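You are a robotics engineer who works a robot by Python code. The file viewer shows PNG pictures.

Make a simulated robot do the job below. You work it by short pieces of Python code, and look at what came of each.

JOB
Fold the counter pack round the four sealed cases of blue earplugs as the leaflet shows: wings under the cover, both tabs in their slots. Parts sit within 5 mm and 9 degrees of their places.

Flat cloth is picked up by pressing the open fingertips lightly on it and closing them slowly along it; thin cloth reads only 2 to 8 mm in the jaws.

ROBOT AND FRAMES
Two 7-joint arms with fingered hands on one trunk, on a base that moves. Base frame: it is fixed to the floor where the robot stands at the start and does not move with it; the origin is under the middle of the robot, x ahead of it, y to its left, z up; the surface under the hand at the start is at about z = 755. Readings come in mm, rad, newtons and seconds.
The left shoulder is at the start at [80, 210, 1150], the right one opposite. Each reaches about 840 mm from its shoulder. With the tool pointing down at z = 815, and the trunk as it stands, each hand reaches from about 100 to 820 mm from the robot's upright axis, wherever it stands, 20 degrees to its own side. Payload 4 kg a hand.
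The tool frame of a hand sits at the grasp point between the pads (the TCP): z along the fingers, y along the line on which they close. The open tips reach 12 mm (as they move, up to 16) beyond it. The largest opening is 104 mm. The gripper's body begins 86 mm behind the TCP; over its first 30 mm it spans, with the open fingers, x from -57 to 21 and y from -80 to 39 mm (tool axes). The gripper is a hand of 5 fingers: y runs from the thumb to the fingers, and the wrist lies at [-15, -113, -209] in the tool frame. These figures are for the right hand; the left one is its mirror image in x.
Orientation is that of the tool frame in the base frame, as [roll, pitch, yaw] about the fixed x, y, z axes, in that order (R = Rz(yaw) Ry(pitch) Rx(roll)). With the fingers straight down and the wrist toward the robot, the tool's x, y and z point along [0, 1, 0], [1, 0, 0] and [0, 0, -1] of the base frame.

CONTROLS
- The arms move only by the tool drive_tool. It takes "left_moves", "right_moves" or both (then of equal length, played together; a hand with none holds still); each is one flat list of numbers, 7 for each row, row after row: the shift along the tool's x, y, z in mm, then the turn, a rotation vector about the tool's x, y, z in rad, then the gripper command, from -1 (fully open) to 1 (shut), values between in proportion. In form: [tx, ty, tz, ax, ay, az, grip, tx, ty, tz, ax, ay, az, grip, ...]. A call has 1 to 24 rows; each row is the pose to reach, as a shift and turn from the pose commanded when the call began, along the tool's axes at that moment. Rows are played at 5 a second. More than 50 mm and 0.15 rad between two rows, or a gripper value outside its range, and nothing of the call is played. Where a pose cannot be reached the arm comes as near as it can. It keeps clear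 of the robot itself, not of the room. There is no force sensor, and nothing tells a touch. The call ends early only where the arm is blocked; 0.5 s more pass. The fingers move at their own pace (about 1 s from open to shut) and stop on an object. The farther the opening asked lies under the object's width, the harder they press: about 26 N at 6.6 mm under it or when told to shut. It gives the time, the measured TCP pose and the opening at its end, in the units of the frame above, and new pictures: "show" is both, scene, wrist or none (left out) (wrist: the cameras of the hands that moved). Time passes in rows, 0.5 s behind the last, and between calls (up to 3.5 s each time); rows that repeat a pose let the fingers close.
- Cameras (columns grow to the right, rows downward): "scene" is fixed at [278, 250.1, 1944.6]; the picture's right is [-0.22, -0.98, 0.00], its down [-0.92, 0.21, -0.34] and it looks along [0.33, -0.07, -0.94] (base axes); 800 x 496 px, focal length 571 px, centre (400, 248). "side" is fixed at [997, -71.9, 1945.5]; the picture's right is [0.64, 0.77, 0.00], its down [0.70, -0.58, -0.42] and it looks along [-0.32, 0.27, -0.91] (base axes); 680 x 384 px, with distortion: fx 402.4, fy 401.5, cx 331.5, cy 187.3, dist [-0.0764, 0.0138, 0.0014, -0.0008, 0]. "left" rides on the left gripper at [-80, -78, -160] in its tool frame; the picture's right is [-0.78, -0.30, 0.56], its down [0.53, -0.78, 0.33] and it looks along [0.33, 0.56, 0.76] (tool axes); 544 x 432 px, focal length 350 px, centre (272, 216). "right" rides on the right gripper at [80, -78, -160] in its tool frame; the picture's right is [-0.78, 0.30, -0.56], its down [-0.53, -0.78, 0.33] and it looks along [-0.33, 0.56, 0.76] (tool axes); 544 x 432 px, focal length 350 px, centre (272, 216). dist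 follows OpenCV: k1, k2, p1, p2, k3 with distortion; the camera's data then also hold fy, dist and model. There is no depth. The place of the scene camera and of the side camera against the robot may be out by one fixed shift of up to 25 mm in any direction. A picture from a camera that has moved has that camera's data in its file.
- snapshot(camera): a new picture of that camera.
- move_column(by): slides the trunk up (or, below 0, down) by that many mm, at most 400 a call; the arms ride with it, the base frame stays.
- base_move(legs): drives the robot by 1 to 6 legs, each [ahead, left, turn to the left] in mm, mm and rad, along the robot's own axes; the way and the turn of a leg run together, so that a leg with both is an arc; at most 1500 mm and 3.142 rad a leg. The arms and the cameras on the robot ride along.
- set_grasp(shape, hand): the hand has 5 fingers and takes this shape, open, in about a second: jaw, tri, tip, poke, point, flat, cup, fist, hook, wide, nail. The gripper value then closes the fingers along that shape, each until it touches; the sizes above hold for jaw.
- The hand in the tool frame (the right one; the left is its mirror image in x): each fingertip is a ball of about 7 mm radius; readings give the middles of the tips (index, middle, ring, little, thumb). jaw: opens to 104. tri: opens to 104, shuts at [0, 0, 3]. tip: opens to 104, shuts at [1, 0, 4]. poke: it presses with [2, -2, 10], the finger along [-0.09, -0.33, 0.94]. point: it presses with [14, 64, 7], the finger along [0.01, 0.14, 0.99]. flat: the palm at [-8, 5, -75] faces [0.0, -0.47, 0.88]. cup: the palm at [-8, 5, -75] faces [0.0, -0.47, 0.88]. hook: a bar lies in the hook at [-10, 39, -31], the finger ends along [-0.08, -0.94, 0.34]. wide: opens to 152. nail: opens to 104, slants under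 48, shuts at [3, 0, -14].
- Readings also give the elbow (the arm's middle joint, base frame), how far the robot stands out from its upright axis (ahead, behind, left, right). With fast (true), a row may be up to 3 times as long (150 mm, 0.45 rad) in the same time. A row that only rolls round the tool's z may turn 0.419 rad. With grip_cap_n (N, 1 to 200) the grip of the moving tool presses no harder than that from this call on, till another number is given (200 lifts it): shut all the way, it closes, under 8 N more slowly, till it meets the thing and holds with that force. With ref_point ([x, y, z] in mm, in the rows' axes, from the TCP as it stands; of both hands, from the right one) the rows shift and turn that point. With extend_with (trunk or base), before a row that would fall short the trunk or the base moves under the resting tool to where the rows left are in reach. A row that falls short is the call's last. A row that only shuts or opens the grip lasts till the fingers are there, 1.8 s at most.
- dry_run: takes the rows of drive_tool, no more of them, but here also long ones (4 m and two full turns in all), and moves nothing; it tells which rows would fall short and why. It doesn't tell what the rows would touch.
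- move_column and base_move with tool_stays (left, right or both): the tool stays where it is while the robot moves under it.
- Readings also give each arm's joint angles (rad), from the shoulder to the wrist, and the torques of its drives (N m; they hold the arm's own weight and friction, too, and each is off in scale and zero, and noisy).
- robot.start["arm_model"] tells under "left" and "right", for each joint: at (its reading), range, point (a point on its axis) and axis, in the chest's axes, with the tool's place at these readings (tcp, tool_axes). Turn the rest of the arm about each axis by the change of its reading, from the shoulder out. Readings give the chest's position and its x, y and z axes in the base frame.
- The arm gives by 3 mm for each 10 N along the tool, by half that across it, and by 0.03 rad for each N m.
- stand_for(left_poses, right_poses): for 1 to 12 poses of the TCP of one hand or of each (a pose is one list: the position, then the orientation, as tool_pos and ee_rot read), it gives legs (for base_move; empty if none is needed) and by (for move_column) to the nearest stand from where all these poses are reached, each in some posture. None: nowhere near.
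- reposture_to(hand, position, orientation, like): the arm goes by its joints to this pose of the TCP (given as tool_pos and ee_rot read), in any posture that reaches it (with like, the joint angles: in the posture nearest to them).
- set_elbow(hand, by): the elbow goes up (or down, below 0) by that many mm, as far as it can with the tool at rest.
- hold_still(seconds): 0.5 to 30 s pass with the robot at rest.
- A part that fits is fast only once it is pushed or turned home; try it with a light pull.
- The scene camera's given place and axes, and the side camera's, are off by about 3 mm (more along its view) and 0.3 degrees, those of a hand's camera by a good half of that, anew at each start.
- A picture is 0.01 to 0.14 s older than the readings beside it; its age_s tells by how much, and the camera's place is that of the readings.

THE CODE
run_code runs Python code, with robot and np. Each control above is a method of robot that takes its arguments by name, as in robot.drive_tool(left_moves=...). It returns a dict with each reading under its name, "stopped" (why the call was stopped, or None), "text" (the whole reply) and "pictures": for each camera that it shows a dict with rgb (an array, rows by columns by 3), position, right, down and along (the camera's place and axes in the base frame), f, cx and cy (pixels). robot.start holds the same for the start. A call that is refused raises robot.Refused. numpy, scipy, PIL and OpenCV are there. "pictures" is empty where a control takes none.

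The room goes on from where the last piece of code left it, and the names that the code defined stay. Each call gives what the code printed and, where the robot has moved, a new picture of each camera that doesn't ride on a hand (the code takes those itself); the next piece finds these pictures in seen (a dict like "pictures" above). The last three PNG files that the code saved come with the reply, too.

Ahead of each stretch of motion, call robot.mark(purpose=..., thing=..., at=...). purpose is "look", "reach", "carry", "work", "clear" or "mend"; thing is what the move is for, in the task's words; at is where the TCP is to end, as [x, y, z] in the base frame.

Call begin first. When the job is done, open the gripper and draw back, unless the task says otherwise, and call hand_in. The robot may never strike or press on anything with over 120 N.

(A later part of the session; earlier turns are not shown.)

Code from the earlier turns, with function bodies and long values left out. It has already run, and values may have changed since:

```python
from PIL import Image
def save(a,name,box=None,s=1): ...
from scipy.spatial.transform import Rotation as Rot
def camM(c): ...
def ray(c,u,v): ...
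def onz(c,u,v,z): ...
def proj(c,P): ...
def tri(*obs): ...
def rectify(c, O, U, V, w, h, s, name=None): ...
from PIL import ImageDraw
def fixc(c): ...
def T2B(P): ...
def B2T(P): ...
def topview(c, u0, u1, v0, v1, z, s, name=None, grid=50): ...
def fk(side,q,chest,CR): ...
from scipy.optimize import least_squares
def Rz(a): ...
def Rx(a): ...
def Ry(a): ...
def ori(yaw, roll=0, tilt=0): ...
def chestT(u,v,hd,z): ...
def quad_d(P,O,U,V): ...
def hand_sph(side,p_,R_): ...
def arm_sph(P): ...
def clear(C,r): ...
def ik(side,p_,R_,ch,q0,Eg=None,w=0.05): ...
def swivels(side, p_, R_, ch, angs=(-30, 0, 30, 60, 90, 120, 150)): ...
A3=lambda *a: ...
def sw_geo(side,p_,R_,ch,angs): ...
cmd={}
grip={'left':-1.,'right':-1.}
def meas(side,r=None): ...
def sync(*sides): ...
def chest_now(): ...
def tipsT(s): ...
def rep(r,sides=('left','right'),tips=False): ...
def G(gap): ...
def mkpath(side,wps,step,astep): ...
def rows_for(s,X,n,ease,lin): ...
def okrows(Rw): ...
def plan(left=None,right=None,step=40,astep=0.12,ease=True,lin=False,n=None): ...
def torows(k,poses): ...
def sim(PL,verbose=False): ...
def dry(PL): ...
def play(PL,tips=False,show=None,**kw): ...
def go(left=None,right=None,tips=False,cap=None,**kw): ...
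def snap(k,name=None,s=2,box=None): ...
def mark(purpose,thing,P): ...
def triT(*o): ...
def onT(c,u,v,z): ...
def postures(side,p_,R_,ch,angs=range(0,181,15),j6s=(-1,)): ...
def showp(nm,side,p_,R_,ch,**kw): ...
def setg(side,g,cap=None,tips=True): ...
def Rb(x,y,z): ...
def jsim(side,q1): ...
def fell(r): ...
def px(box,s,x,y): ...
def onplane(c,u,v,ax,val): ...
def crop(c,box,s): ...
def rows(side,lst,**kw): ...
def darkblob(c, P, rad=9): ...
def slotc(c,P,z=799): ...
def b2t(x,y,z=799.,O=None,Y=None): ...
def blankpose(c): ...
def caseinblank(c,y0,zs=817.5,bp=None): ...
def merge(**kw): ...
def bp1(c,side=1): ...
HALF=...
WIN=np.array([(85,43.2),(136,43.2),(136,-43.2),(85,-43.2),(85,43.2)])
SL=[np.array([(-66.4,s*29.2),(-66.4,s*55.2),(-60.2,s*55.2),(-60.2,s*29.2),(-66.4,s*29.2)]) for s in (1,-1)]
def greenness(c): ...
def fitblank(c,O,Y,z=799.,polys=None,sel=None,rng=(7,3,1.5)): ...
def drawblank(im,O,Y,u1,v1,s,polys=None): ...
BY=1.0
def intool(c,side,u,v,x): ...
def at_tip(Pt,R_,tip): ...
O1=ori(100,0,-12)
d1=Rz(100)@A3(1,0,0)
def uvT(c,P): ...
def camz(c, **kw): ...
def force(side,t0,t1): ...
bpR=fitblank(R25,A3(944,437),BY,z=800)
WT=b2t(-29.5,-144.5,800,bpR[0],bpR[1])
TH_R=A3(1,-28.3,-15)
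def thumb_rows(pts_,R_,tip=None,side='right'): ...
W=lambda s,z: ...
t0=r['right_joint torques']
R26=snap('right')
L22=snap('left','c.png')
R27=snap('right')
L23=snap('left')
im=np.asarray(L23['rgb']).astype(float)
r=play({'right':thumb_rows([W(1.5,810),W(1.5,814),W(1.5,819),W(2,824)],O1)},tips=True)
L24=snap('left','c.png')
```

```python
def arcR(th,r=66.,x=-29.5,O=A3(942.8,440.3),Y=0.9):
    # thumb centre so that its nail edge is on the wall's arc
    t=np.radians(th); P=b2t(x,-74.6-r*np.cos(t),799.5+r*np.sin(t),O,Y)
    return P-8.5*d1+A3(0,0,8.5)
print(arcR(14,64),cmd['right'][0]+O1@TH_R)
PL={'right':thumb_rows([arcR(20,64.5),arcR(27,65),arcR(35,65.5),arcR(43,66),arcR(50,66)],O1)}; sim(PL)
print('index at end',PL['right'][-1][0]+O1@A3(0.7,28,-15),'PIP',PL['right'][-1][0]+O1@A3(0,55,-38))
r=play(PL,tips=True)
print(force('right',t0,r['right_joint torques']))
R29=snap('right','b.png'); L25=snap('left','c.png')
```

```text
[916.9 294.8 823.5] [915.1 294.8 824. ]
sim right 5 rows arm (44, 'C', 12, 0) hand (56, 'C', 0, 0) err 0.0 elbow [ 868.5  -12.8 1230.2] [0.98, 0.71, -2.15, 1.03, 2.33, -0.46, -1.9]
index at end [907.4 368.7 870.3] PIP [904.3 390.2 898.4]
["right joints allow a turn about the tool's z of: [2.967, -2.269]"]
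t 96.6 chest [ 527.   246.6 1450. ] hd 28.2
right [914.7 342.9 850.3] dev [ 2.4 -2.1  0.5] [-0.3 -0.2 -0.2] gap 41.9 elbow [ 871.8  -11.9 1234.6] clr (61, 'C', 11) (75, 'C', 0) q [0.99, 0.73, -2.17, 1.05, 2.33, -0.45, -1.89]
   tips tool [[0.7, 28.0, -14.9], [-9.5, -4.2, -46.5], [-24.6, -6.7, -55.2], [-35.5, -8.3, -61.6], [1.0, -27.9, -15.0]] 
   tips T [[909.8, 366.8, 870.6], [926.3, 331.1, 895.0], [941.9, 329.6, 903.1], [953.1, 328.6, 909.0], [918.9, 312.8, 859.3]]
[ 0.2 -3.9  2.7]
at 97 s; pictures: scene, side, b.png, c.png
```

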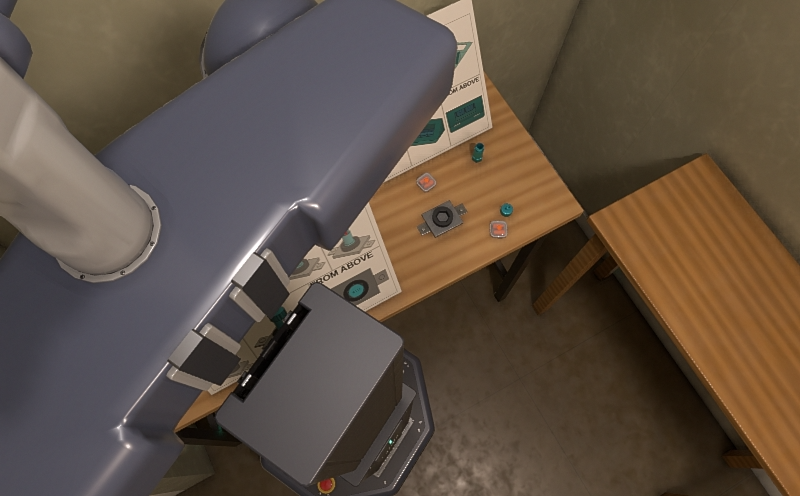

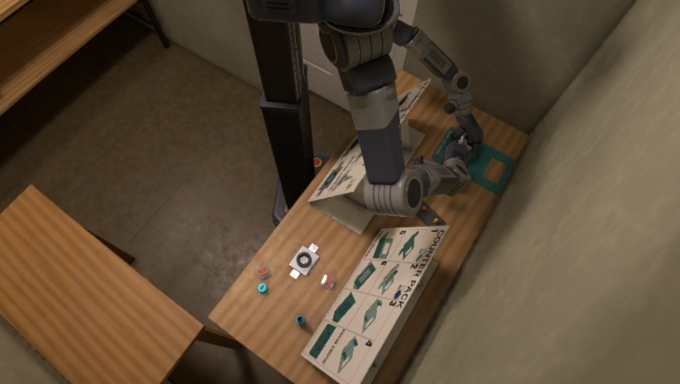

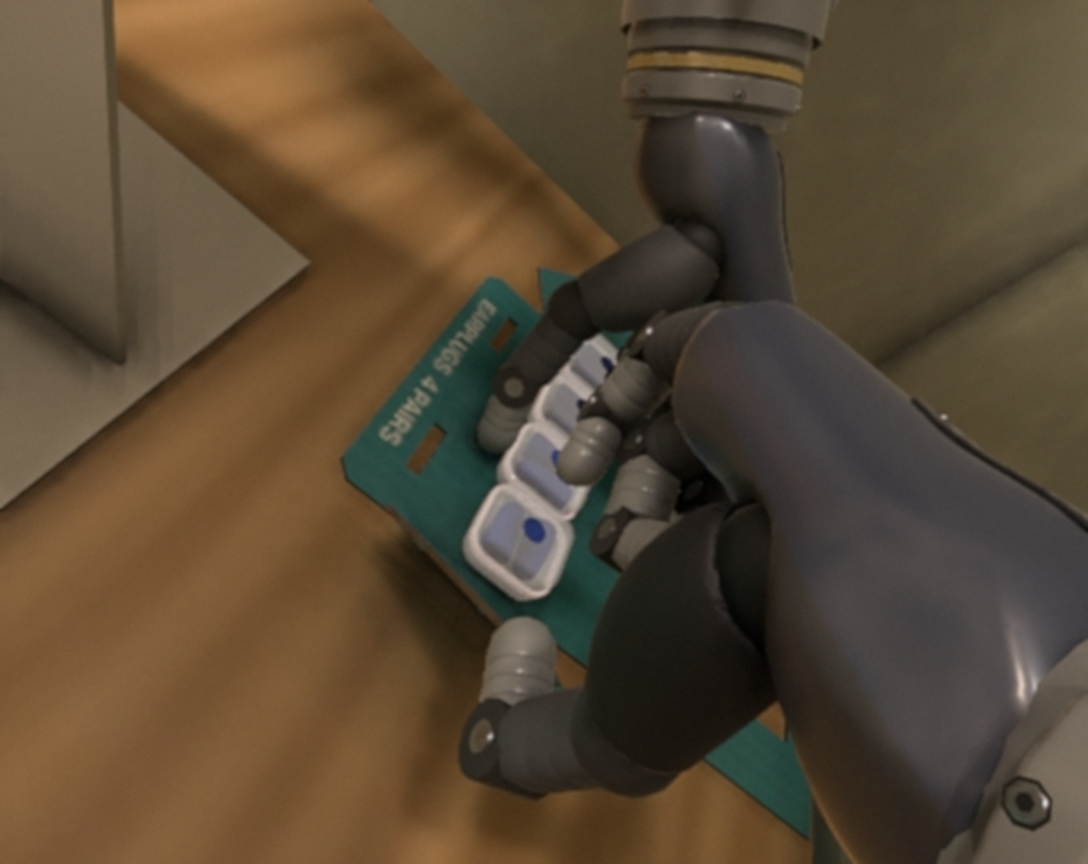

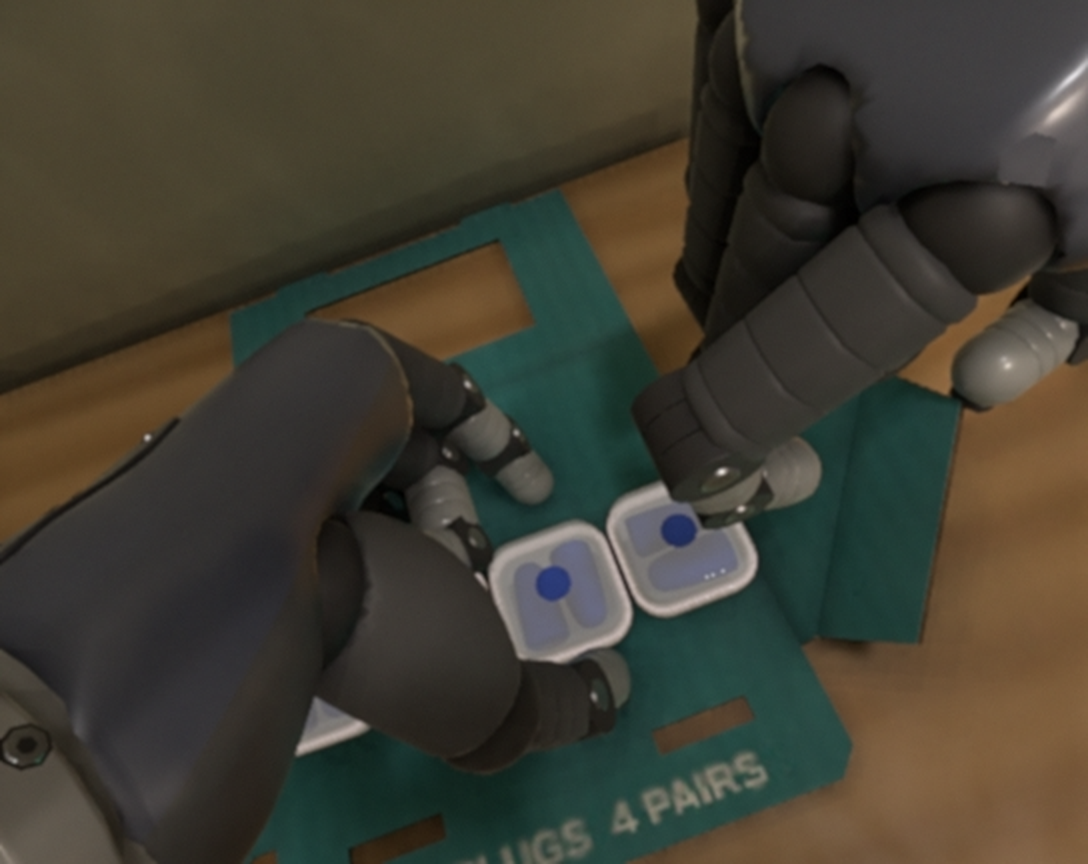

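```python
r=play({'right':thumb_rows([arcR(49,71),arcR(46,77),arcR(43,80)],O1)},tips=True)
R30=snap('right','b.png'); L26=snap('left','c.png')
bpL=fitblank(L26,A3(944,441),BY,z=796,sel=lambda P:np.abs(P[:,1])<76); print(bpL)
```

```text
["right joints allow a turn about the tool's z of: [2.967, -2.443]"]
t 97.8 chest [ 527.6  247.1 1449.4] hd 28.2
right [911.  328.9 854.5] dev [-1.5  0.   0.7] [ 0.   0.  -0.4] gap 42.4 elbow [ 861.2  -30.4 1234. ] clr (51, 'C', 12) (62, 'C', 0) q [1.07, 0.74, -2.2, 1.09, 2.32, -0.47, -1.9]
   tips tool [[0.7, 28.0, -14.9], [-9.5, -4.2, -46.5], [-24.6, -6.7, -55.2], [-35.5, -8.3, -61.6], [1.0, -27.9, -15.0]] 
   tips T [[906.3, 352.8, 874.9], [922.7, 316.9, 899.1], [938.3, 315.3, 907.1], [949.5, 314.2, 913.0], [915.1, 298.8, 863.4]]
(array([944. , 440.7]), 0.73, (158, 0.15))
at 98 s; pictures: scene, side, b.png, c.png
```

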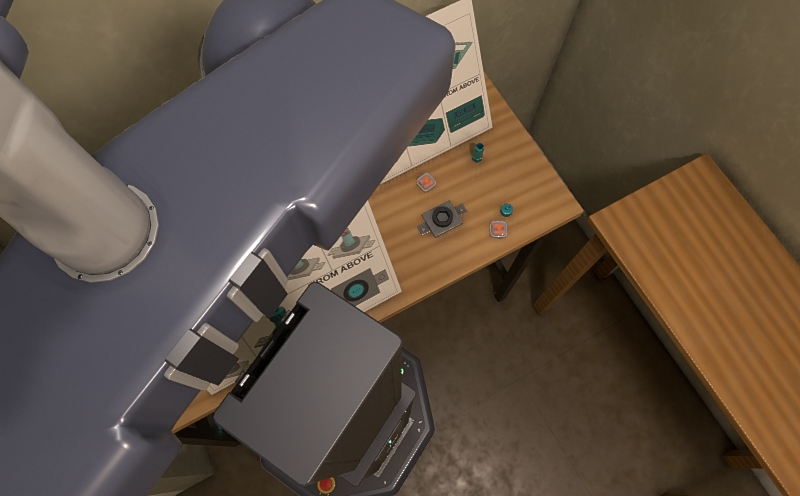

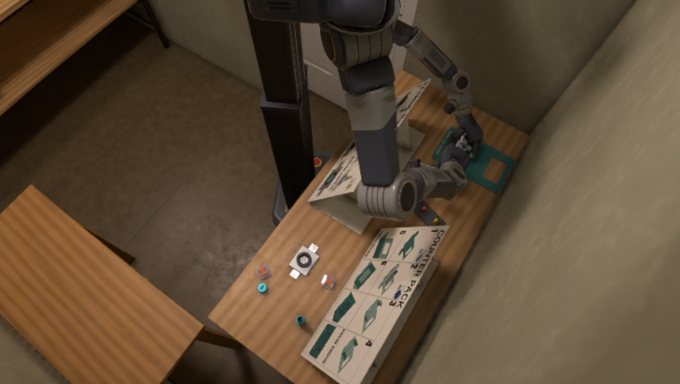

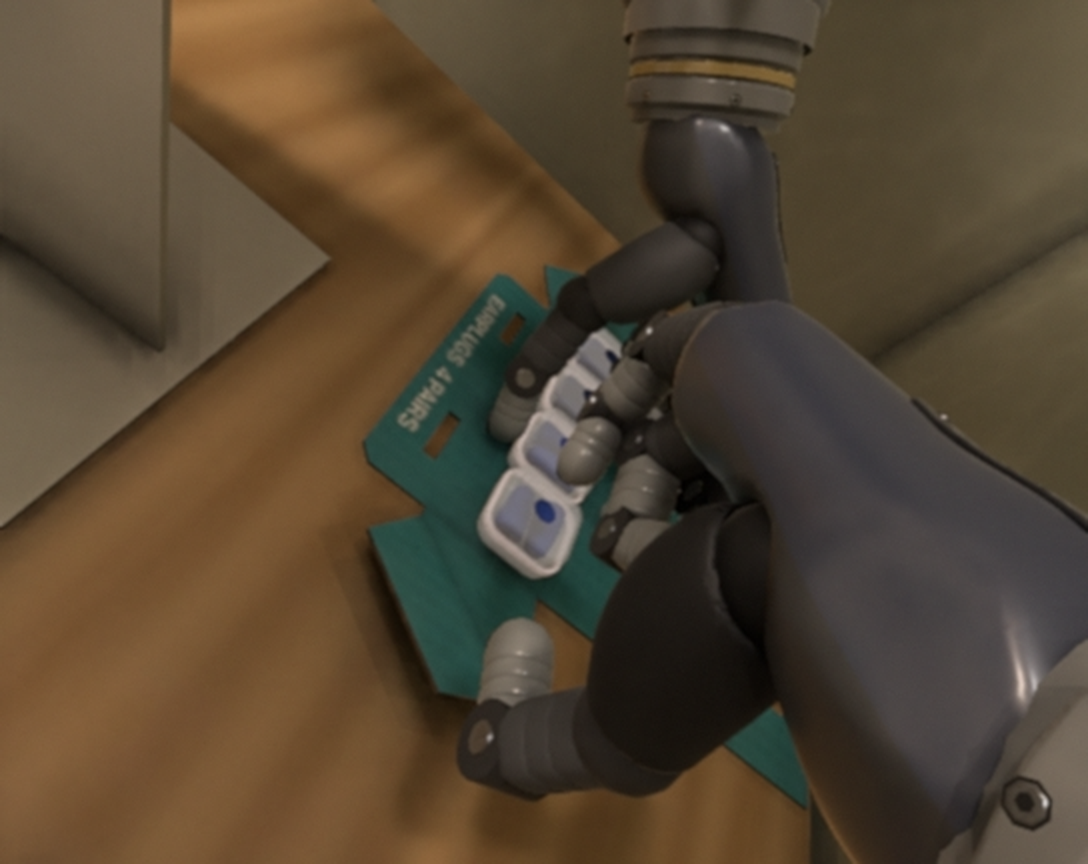

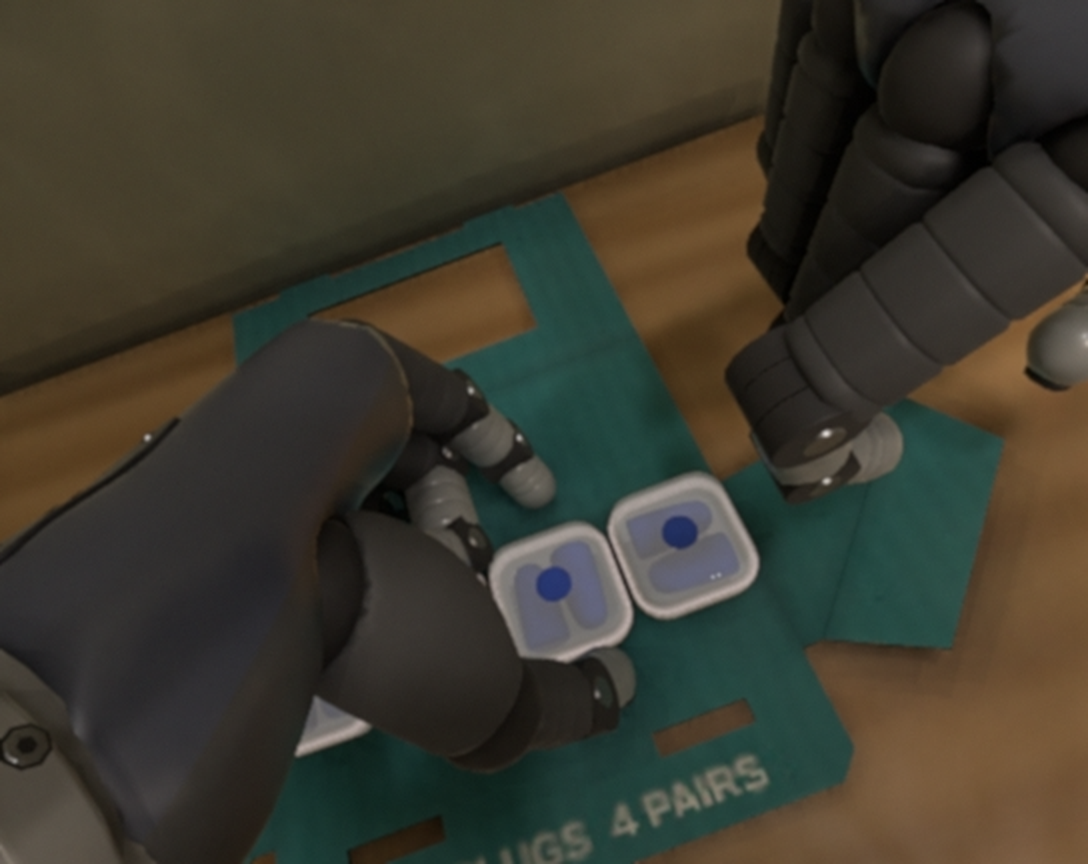

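```python
def rotabout(P,A,B,ang):
    A=A3(*A);B=A3(*B); R_=Rot.from_rotvec((B-A)/np.linalg.norm(B-A)*np.radians(ang)).as_matrix(); return (np.atleast_2d(P)-A)@R_.T+A
WALL=np.array([(-53.8,74.6,0),(-53.8,80,0),(-1.3,133,0),(-1.3,74.6,0.)])
WING=np.array([(-53.8,80,0),(-68,106,0),(-29.5,144.5,0),(-4,130.5,0.)])
def sidepts(P,s,aw,ag,wing=True):
    # P given for the left side (y>0); s=+1 left, -1 right
    P=np.atleast_2d(np.array(P,float))
    if wing: P=rotabout(P,(-53.8,80,0),(-1.3,133,0),ag)
    P=rotabout(P,(0,74.6,0),(1,74.6,0),aw); return P*A3(1,s,1)
def backpts(P,ab,ac,cover=True):
    P=np.atleast_2d(np.array(P,float))
    if cover: P=rotabout(P,(63.5,0,0),(63.5,-1,0),ac)
    return rotabout(P,(0,0,0),(0,-1,0),ab)
def B3(P,O,Y,z=800.): return np.atleast_2d(P)@Rz(Y).T+A3(O[0],O[1],z)
def e3(P): return np.c_[P,np.zeros(len(P))]
BASE=e3(np.array([(0,74.6),(-79,74.6),(-85.2,68.5),(-85.2,-68.5),(-79,-74.6),(0,-74.6)]))
BACK=e3(np.array([(0,74.8),(63.5,74.8),(63.5,-74.8),(0,-74.8)]))
COVER=e3(np.array([(63.5,74.8)]+HALF[10:15]+[(x,-y) for x,y in HALF[10:15][::-1]]+[(63.5,-74.8)]))
def model(a):
    return [BASE,e3(SL[0]),e3(SL[1]),sidepts(WALL,1,a['wl'],0,False),sidepts(WING,1,a['wl'],a['gl']),sidepts(WALL,-1,a['wr'],0,False),sidepts(WING,-1,a['wr'],a['gr']),backpts(BACK,a['b'],0,False),backpts(COVER,a['b'],a['c']),backpts(e3(WIN),a['b'],a['c'])]
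def overlay(c,O,Y,z,a,name,box=None,s=2):
    im=Image.fromarray(np.asarray(c['rgb']).astype(np.uint8)); box=box or (0,0,im.width,im.height)
    im=im.crop(box).resize((int((box[2]-box[0])*s),int((box[3]-box[1])*s)),Image.LANCZOS); d=ImageDraw.Draw(im)
    for pl in model(a):
        uv=(proj(c,T2B(B3(pl,O,Y,z)))-A3(*box[:2])+0.5)*s; d.line([tuple(x) for x in np.vstack([uv,uv[:1]])],fill=(255,0,255))
    im.save(name)
def fitside(s,obs,x0=(30,0)):
    # obs: (camera,(O,Y,z),key,(u,v))
    K={'tip':(WING[2],True),'near':(WING[1],True),'top':(WALL[2],False),'knee':(WALL[1],False)}
    def f(x): return np.concatenate([proj(c,T2B(B3(sidepts(K[k][0],s,x[0],x[1],K[k][1]),*fr)))[0]-A3(*uv) for c,fr,k,uv in obs])
    r_=least_squares(f,np.array(x0,float)); return r_.x,np.abs(r_.fun).max()
bpR=fitblank(R30,A3(943,440.5),BY,z=800,sel=lambda P:np.abs(P[:,1])<76); print(bpR)
fR=(bpR[0],bpR[1],800); fL=(bpL[0],bpL[1],796)
x,e=fitside(-1,[(R30,fR,'tip',(218.5,346.5)),(R30,fR,'near',(184.5,264.5)),(L26,fL,'tip',(501.5,218.5)),(L26,fL,'near',(475.3,323.7))]); print(x,e)
print('before',fitside(-1,[(L25,fL,'tip',(480,200)),(L25,fL,'near',(460,321)),(L25,fL,'top',(443,188))],(50,0)))
ANG=dict(wl=0,gl=0,wr=x[0],gr=x[1],b=0,c=0)
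overlay(R30,*fR,ANG,'a.png',(150,110,420,420),4); overlay(L26,*fL,ANG,'b.png',(230,150,544,420),4)
print([caseinblank(L26,y,813.5,bp=bpL) for y in (-18.5,-55.5)])
```

```text
(array([942.8, 439.2]), 0.72, (112, 0.14))
[18.7  3.4] 1.7719613981970213
before (array([32.4, 28.4]), np.float64(4.508092704268449))
[array([-19.6, -18.8]), array([-18.5, -55.7])]
at 98 s; pictures: a.png, b.png
```

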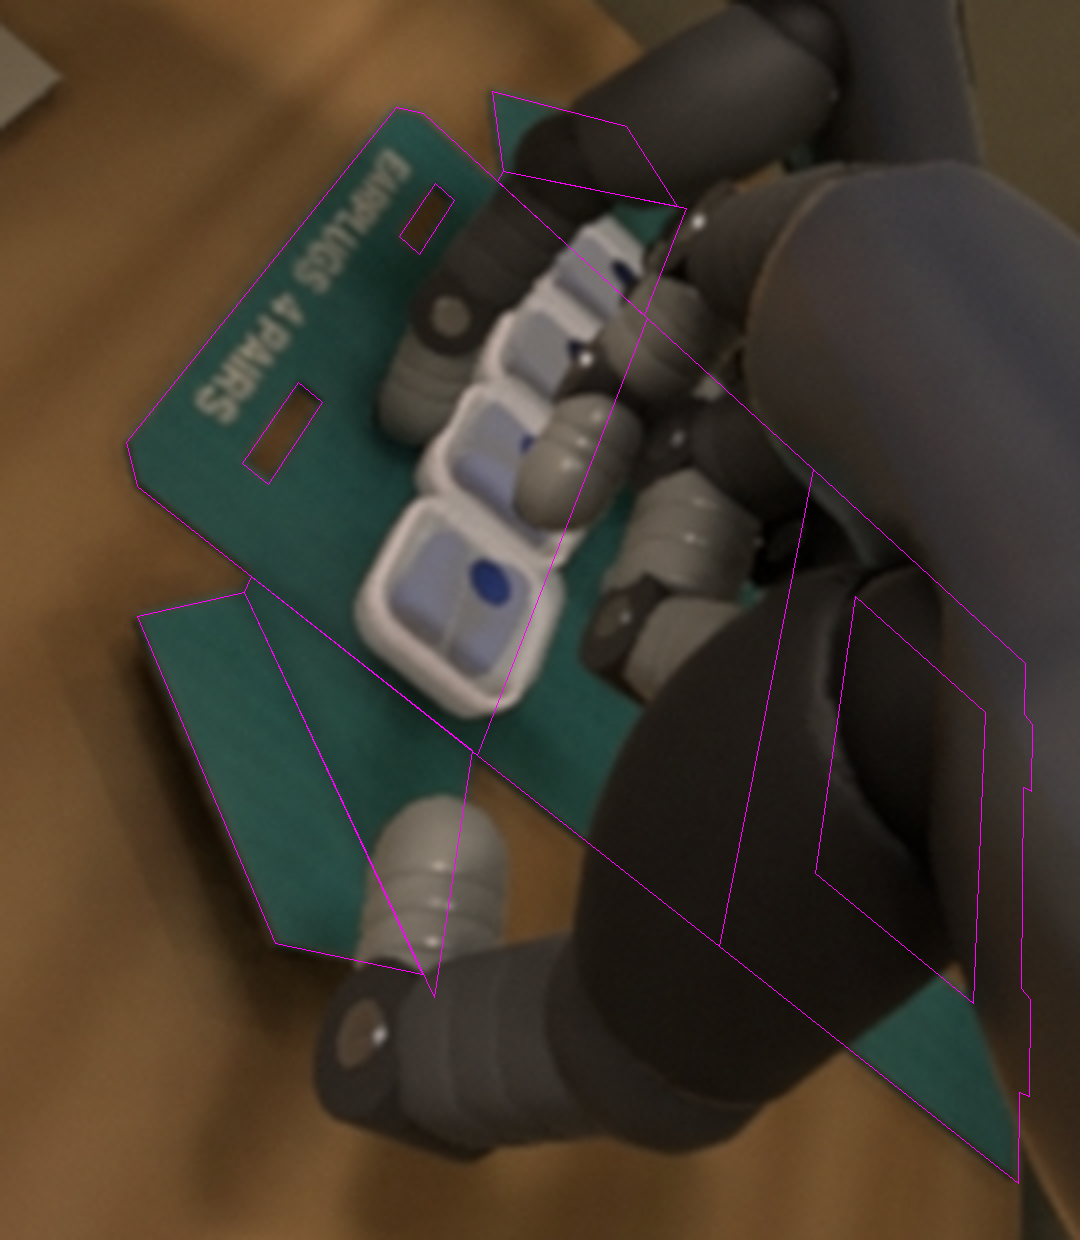

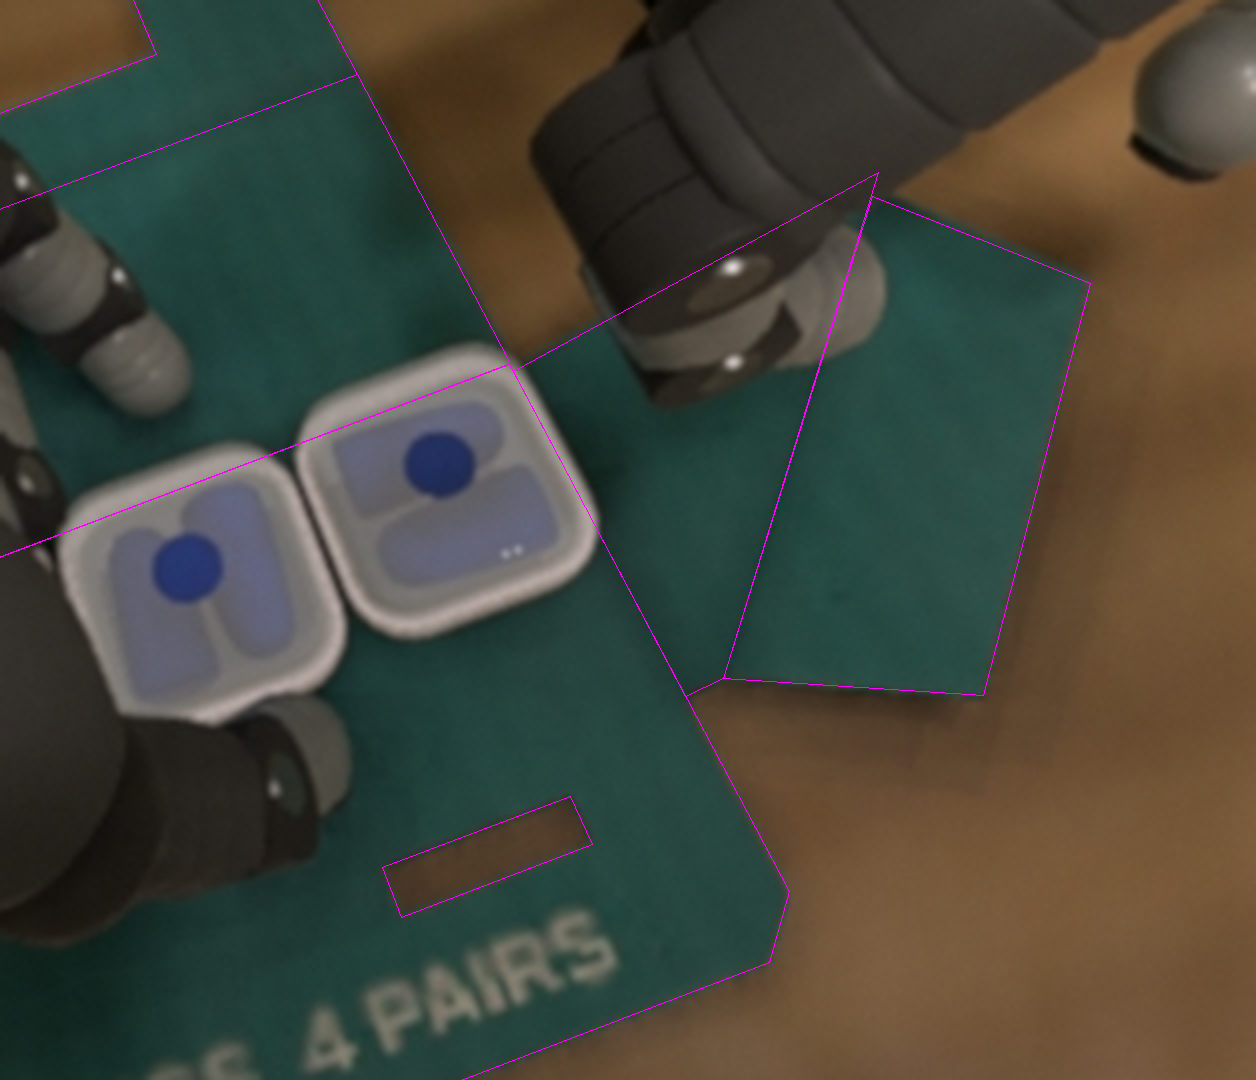

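```python
OB=A3(942.8,439.5); YB=0.75
def wallR(rho,h,x=-13.): return b2t(x,-74.6-rho,800+h,OB,YB)
l0=cmd['left'][0]; Rl=cmd['left'][1]
pl=rows('left',[(l0+A3(1,0,7),),(l0+A3(0.5,1,13),),(A3(926,424,821),ori(0.8,22),G(54)),(A3(926,446,821),ori(0.8,17.5)),(A3(926,468,820),ori(0.8,13)),(A3(926,481,818),ori(0.8,10)),(A3(926,482,813),),(A3(926,482,810),)])
pr=thumb_rows([wallR(74,58,-26),wallR(82,48,-22),wallR(85,36,-18),wallR(84,25,-15),wallR(80,17),wallR(73,14),wallR(64,13.5),wallR(56,13.5)],O1)
for p_,R_,g in pr:
    i=p_+R_@A3(0.7,28,-15); print((Rz(-YB)@(i-A3(*OB,800))),end=' ')
PL={'left':pl,'right':pr}; print(); sim(PL)
```

```text
[-34.6 -94.2  69.7] [ -30.6 -102.2   59.7] [ -26.6 -105.2   47.7] [ -23.6 -104.2   36.7] [ -21.6 -100.2   28.7] [-21.6 -93.2  25.7] [-21.6 -84.2  25.2] [-21.6 -76.2  25.2] 
sim left 8 rows arm (20, 'K', 11, 0) hand (50, 'K', 0, 1) err 0.0 elbow [ 555.9  461.4 1154.8] [-0.51, 0.26, 0.34, 0.77, 0.54, -0.49, -0.68]
sim right 8 rows arm (27, 'C', 12, 3) hand (39, 'C', 0, 2) err 0.0 elbow [ 851.4   20.2 1204.6] [0.86, 0.59, -1.96, 0.73, 2.38, -0.61, -2.1]
at 98 s; pictures: none, as the robot has not moved
```

```python
pr=thumb_rows([wallR(74,58,-26),wallR(82,48,-22),wallR(85,36,-18),wallR(84,25,-15),wallR(80,17),wallR(73,14),wallR(65,13.5),wallR(57,16)],O1)
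pr2=thumb_rows([wallR(48,20),wallR(39,26),wallR(29,32),wallR(19,36),wallR(10,37),wallR(3,37),wallR(-2,37)],O1)
PL=merge(left=(0,pl),right=(0,pr+pr2)); sim(PL); dry(PL)
r=play(PL,tips=True)
R31=snap('right','b.png'); L27=snap('left','c.png')
```

```text
sim left 15 rows arm (20, 'K', 11, 0) hand (50, 'K', 0, 1) err 0.0 elbow [ 555.9  461.4 1154.8] [-0.51, 0.26, 0.34, 0.77, 0.54, -0.49, -0.68]
sim right 15 rows arm (27, 'C', 12, 3) hand (39, 'C', 0, 2) err 0.0 elbow [ 874.7   47.7 1213.4] [0.67, 0.64, -1.92, 0.79, 2.4, -0.5, -1.95]
every row is in reach
left fingertips at the last pose, as now bent (base frame): [[791.0, 721.0, 807.0], [753.0, 728.0, 855.0], [746.0, 744.0, 860.0], [741.0, 755.0, 865.0], [733.0, 703.0, 808.0]]
right fingertips at the last pose, as now bent (base frame): [[773.0, 653.0, 848.0], [799.0, 623.0, 873.0], [815.0, 625.0, 881.0], [826.0, 628.0, 887.0], [797.0, 603.0, 837.0]]
["left joints allow a turn about the tool's z of: [0.873, 0.0]", "right joints allow a turn about the tool's z of: [3.665, -1.047]"]
t 101.3 chest [ 527.9  246.4 1449.2] hd 28.2
left [927.  482.7 813.7] dev [1.  0.7 3.7] [-0.1  0.1  0.3] gap 54.0 elbow [ 554.2  463.2 1154.1] clr (36, 'K', 11) (63, 'K', 0) q [-0.51, 0.25, 0.33, 0.8, 0.53, -0.5, -0.65]
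   tips tool [[-0.4, 34.4, 4.6], [8.7, -3.6, -46.6], [25.2, -6.8, -55.2], [36.0, -8.2, -61.9], [-0.2, -35.3, 3.2]] 
   tips T [[961.4, 482.1, 809.2], [923.1, 499.4, 858.0], [919.6, 517.1, 863.6], [918.0, 528.9, 868.3], [891.7, 481.3, 810.6]]
right [925.8 397.  827.7] dev [-0.6 -0.3 -0.5] [-0.   0.1 -0.3] gap 42.2 elbow [ 868.6   45.3 1208.7] clr (81, 'C', 10) (93, 'wallB', 0) q [0.69, 0.62, -1.9, 0.8, 2.33, -0.5, -1.92]
   tips tool [[0.7, 28.0, -14.9], [-9.5, -4.2, -46.5], [-24.6, -6.7, -55.2], [-35.5, -8.3, -61.6], [0.3, -29.4, -14.2]] 
   tips T [[921.0, 420.8, 848.1], [937.5, 385.0, 872.3], [953.1, 383.3, 880.3], [964.3, 382.3, 886.2], [930.8, 365.7, 835.5]]
at 101 s; pictures: scene, side, b.png, c.png
```

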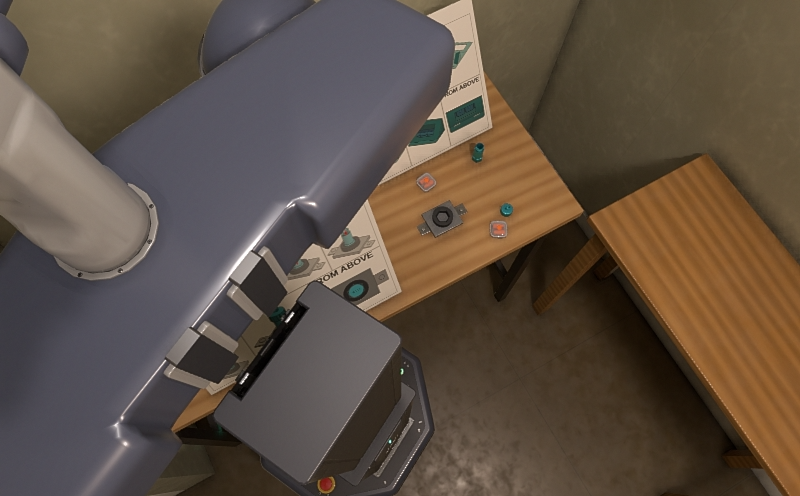

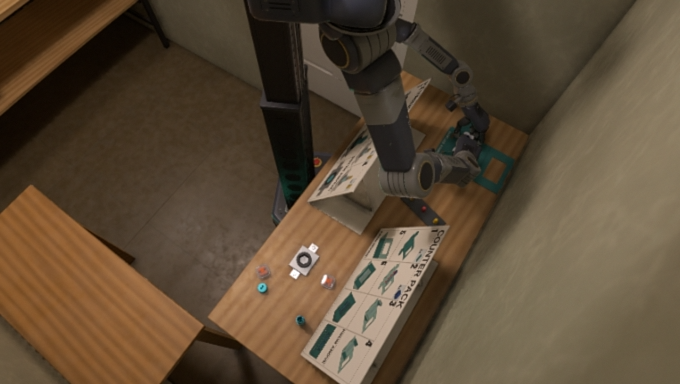

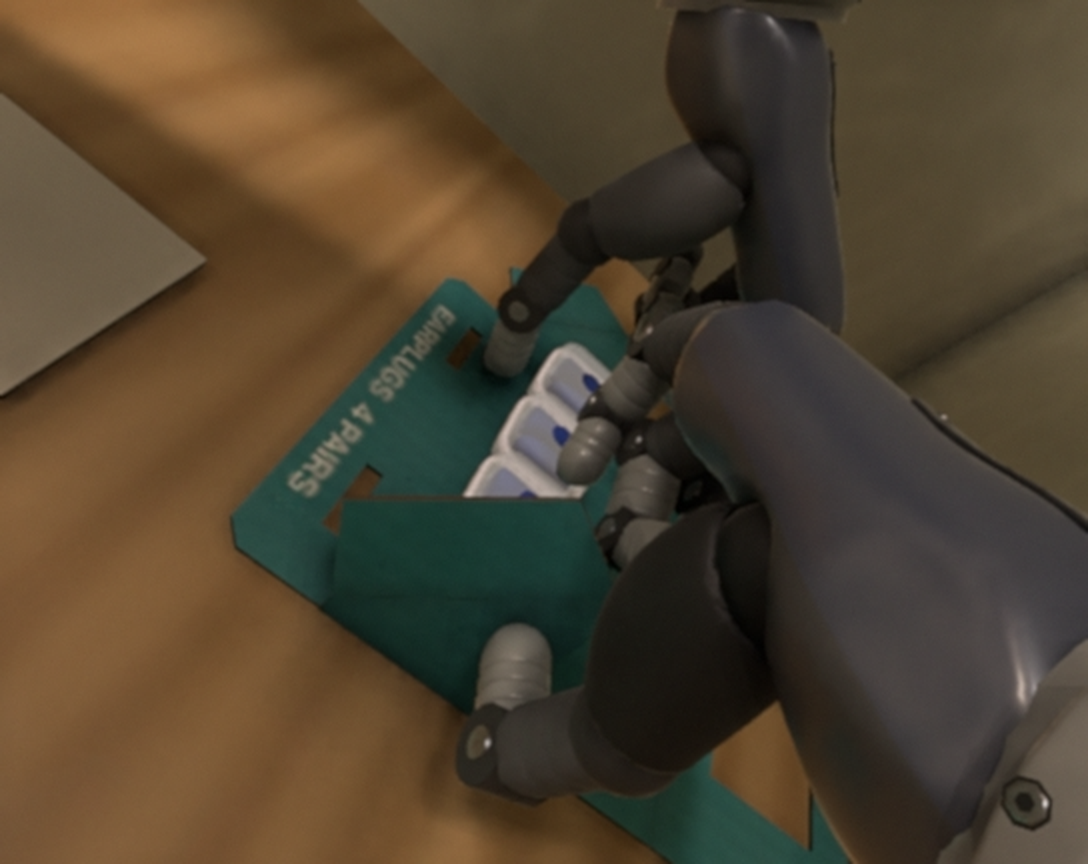

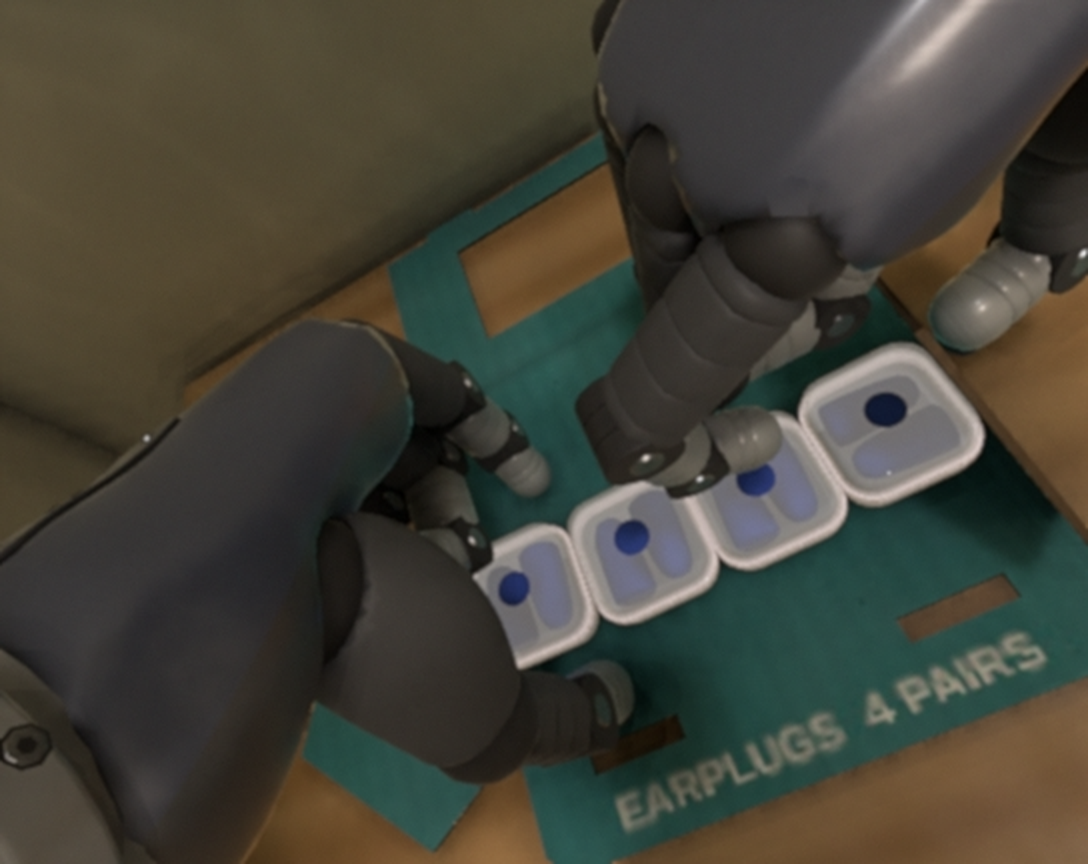

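```python
mid=lambda P:np.abs(P[:,1])<76
front=lambda P:(np.abs(P[:,1])<76)&((P[:,0]<-55)|(P[:,0]>5))
bpR=fitblank(R31,OB,YB,z=800,sel=front); bpL=fitblank(L27,A3(944,441),YB,z=796,sel=front); print(bpR,bpL)
fR=(bpR[0],bpR[1],800); fL=(bpL[0],bpL[1],796)
print('pushed',fitside(-1,[(R31,fR,'tip',(290.5,249)),(R31,fR,'near',(171,248.5))],(100,0)))
print([caseinblank(L27,y,813.5,bp=bpL) for y in (55.5,18.5,-18.5,-55.5)])
r=play({'right':thumb_rows([wallR(5,37),wallR(14,36.5),wallR(22,36)],O1)})
R32=snap('right','b.png'); L28=snap('left','c.png')
```

```text
(array([943.4, 441.3]), 0.82, (108, 0.15)) (array([945.1, 442.3]), 1.13, (143, 0.19))
pushed (array([108. ,  -0.7]), np.float64(1.9117875895211682))
[array([-17.2,  55.1]), array([-19.2,  19.1]), array([-20.5, -16.4]), array([-18.5, -51.7])]
["right joints allow a turn about the tool's z of: [2.618, -1.571]"]
t 102.5 chest [ 528.9  247.2 1450.4] hd 28.2
right [926.4 372.6 827.6] dev [-0.3 -0.7  0.4] [ 0.1  0.  -0.2] gap 42.8 elbow [ 867.3   25.1 1212.3] clr (67, 'C', 11) (92, 'wallB', 0) q [0.81, 0.64, -1.97, 0.84, 2.34, -0.52, -1.96]
at 102 s; pictures: scene, side, b.png, c.png
```

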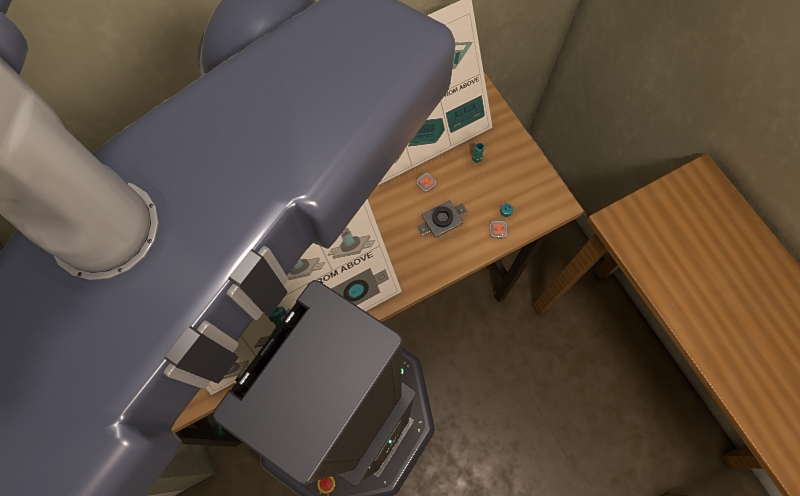

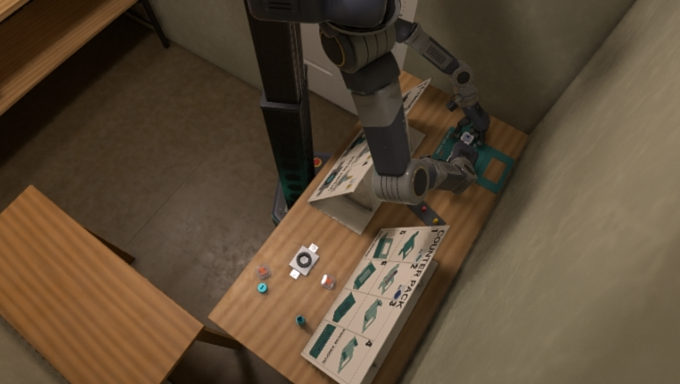

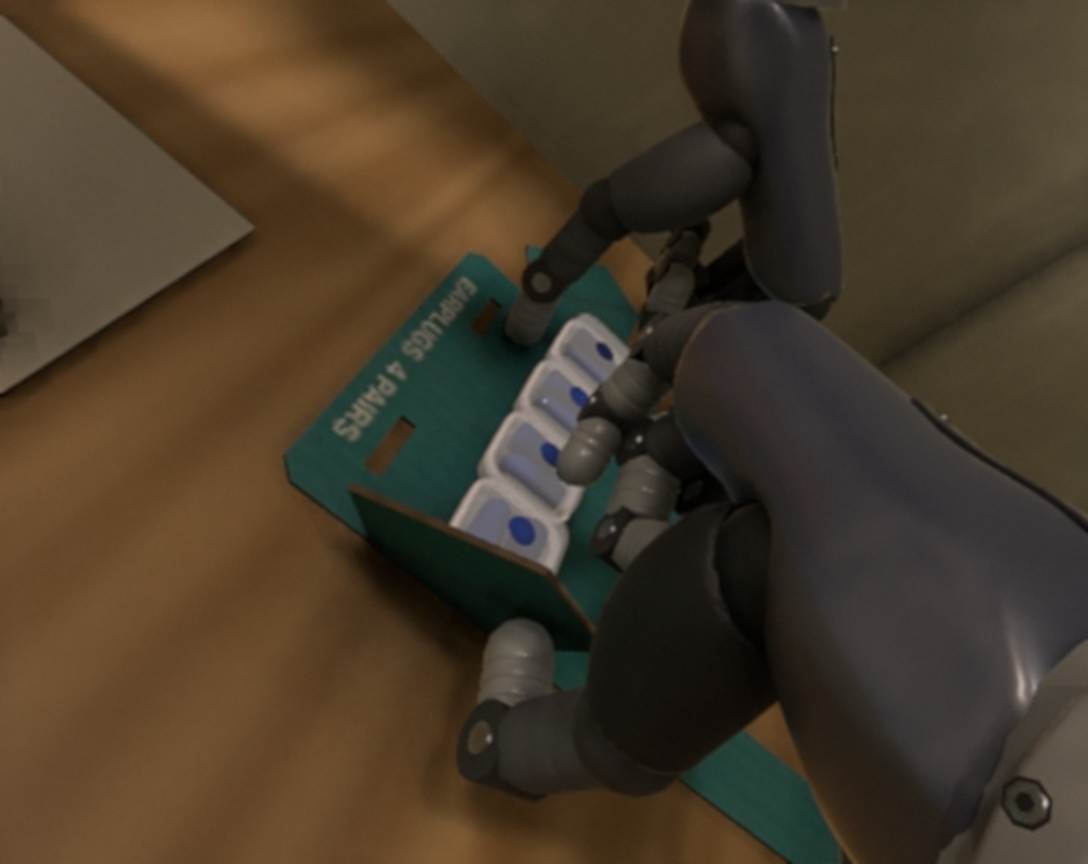

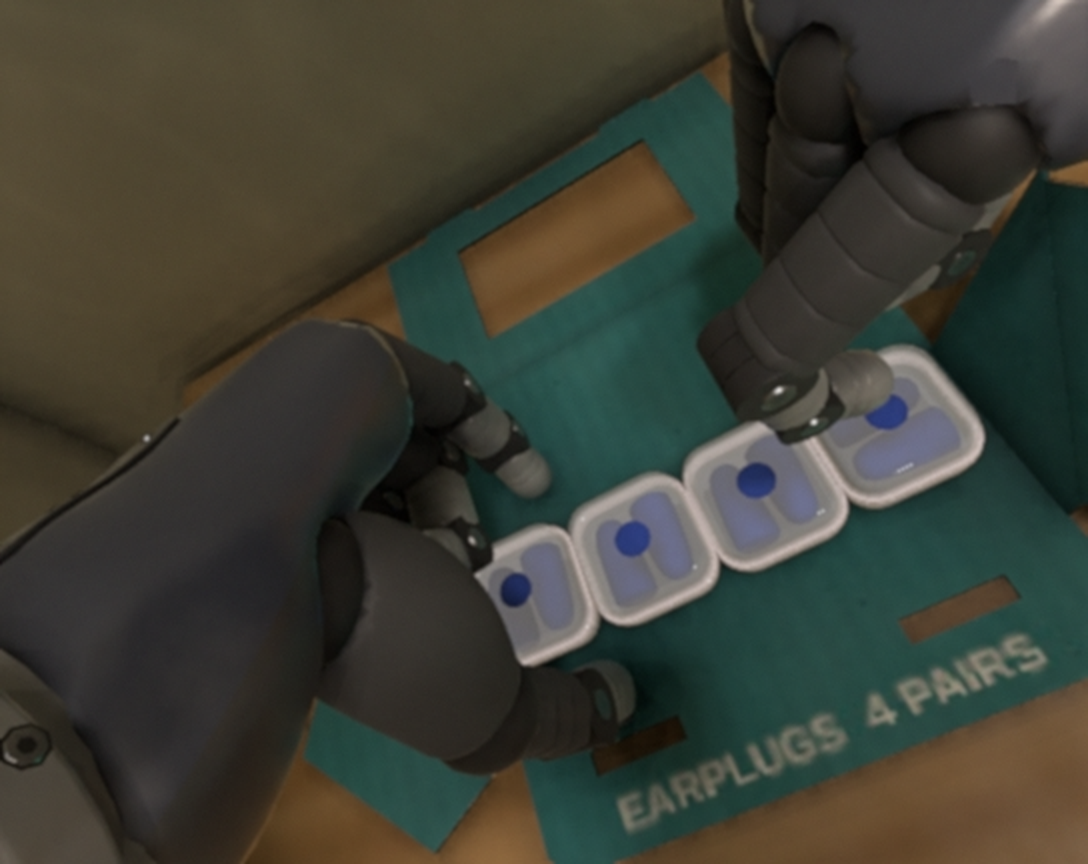

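```python
bpR=fitblank(R32,bpR[0],YB,z=800,sel=front); fR=(bpR[0],bpR[1],800); print(bpR)
x,e=fitside(-1,[(R32,fR,'tip',(276,287.5)),(R32,fR,'near',(175.5,244.5)),(L28,fL,'top',(517,84))],(70,0)); print(x,e)
ANG.update(wr=x[0],gr=x[1])
t=Rz(-fR[1])@(tipsT('right')[4]-A3(*fR[0],800)); rho,h=-74.6-t[1],t[2]; print('thumb',t,'gap to wall',rho*np.sin(np.radians(x[0]))-h*np.cos(np.radians(x[0])))
overlay(R32,*fR,ANG,'a.png',(130,190,330,410),5)
```

```text
(array([942.8, 440.8]), 0.78, (113, 0.18))
[69.7 -0.8] 5.649668834993406
thumb [-13.6 -99.6  36.9] gap to wall 10.63652011548157
at 102 s; pictures: a.png
```

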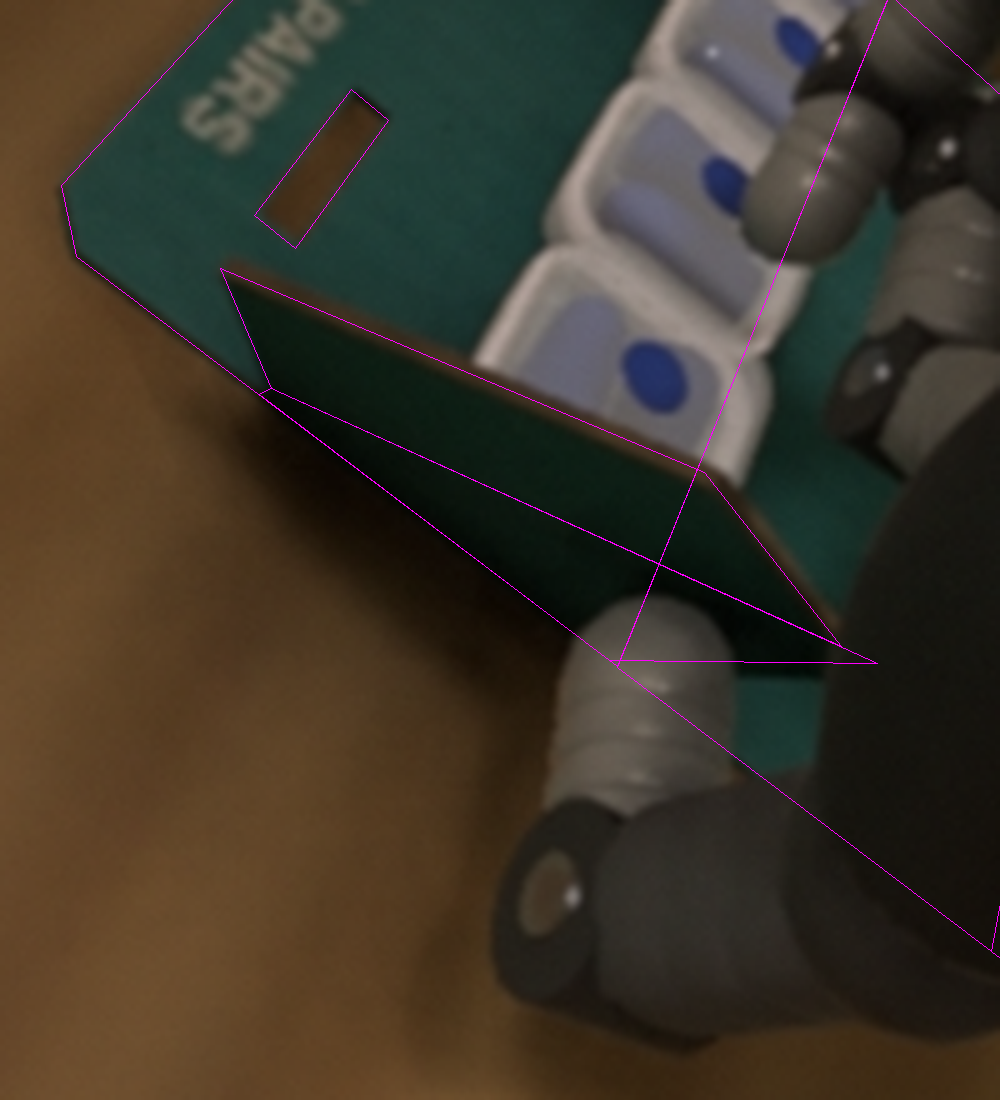

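```python
OB=bpR[0].copy()
r=play({'right':thumb_rows([wallR(32,35),wallR(42,34)],O1)},tips=True)
R33=snap('right','b.png'); L29=snap('left','c.png')
```

```text
["right joints allow a turn about the tool's z of: [2.618, -1.745]"]
t 103.4 chest [ 529.   247.3 1450.4] hd 28.2
right [928.5 353.9 824.4] dev [ 1.5 -0.6 -0.8] [ 0.   0.  -0.2] gap 42.8 elbow [ 858.5   14.4 1211.7] clr (56, 'C', 11) (82, 'C', 0) q [0.88, 0.63, -2.0, 0.85, 2.32, -0.55, -1.98]
   tips tool [[0.7, 28.0, -14.9], [-9.5, -4.2, -46.5], [-24.6, -6.7, -55.2], [-35.5, -8.3, -61.6], [1.3, -29.1, -15.8]] 
   tips T [[923.7, 377.8, 844.8], [940.2, 342.0, 869.0], [955.8, 340.4, 877.0], [967.0, 339.4, 882.9], [932.6, 322.4, 833.8]]
at 103 s; pictures: scene, side, b.png, c.png
```

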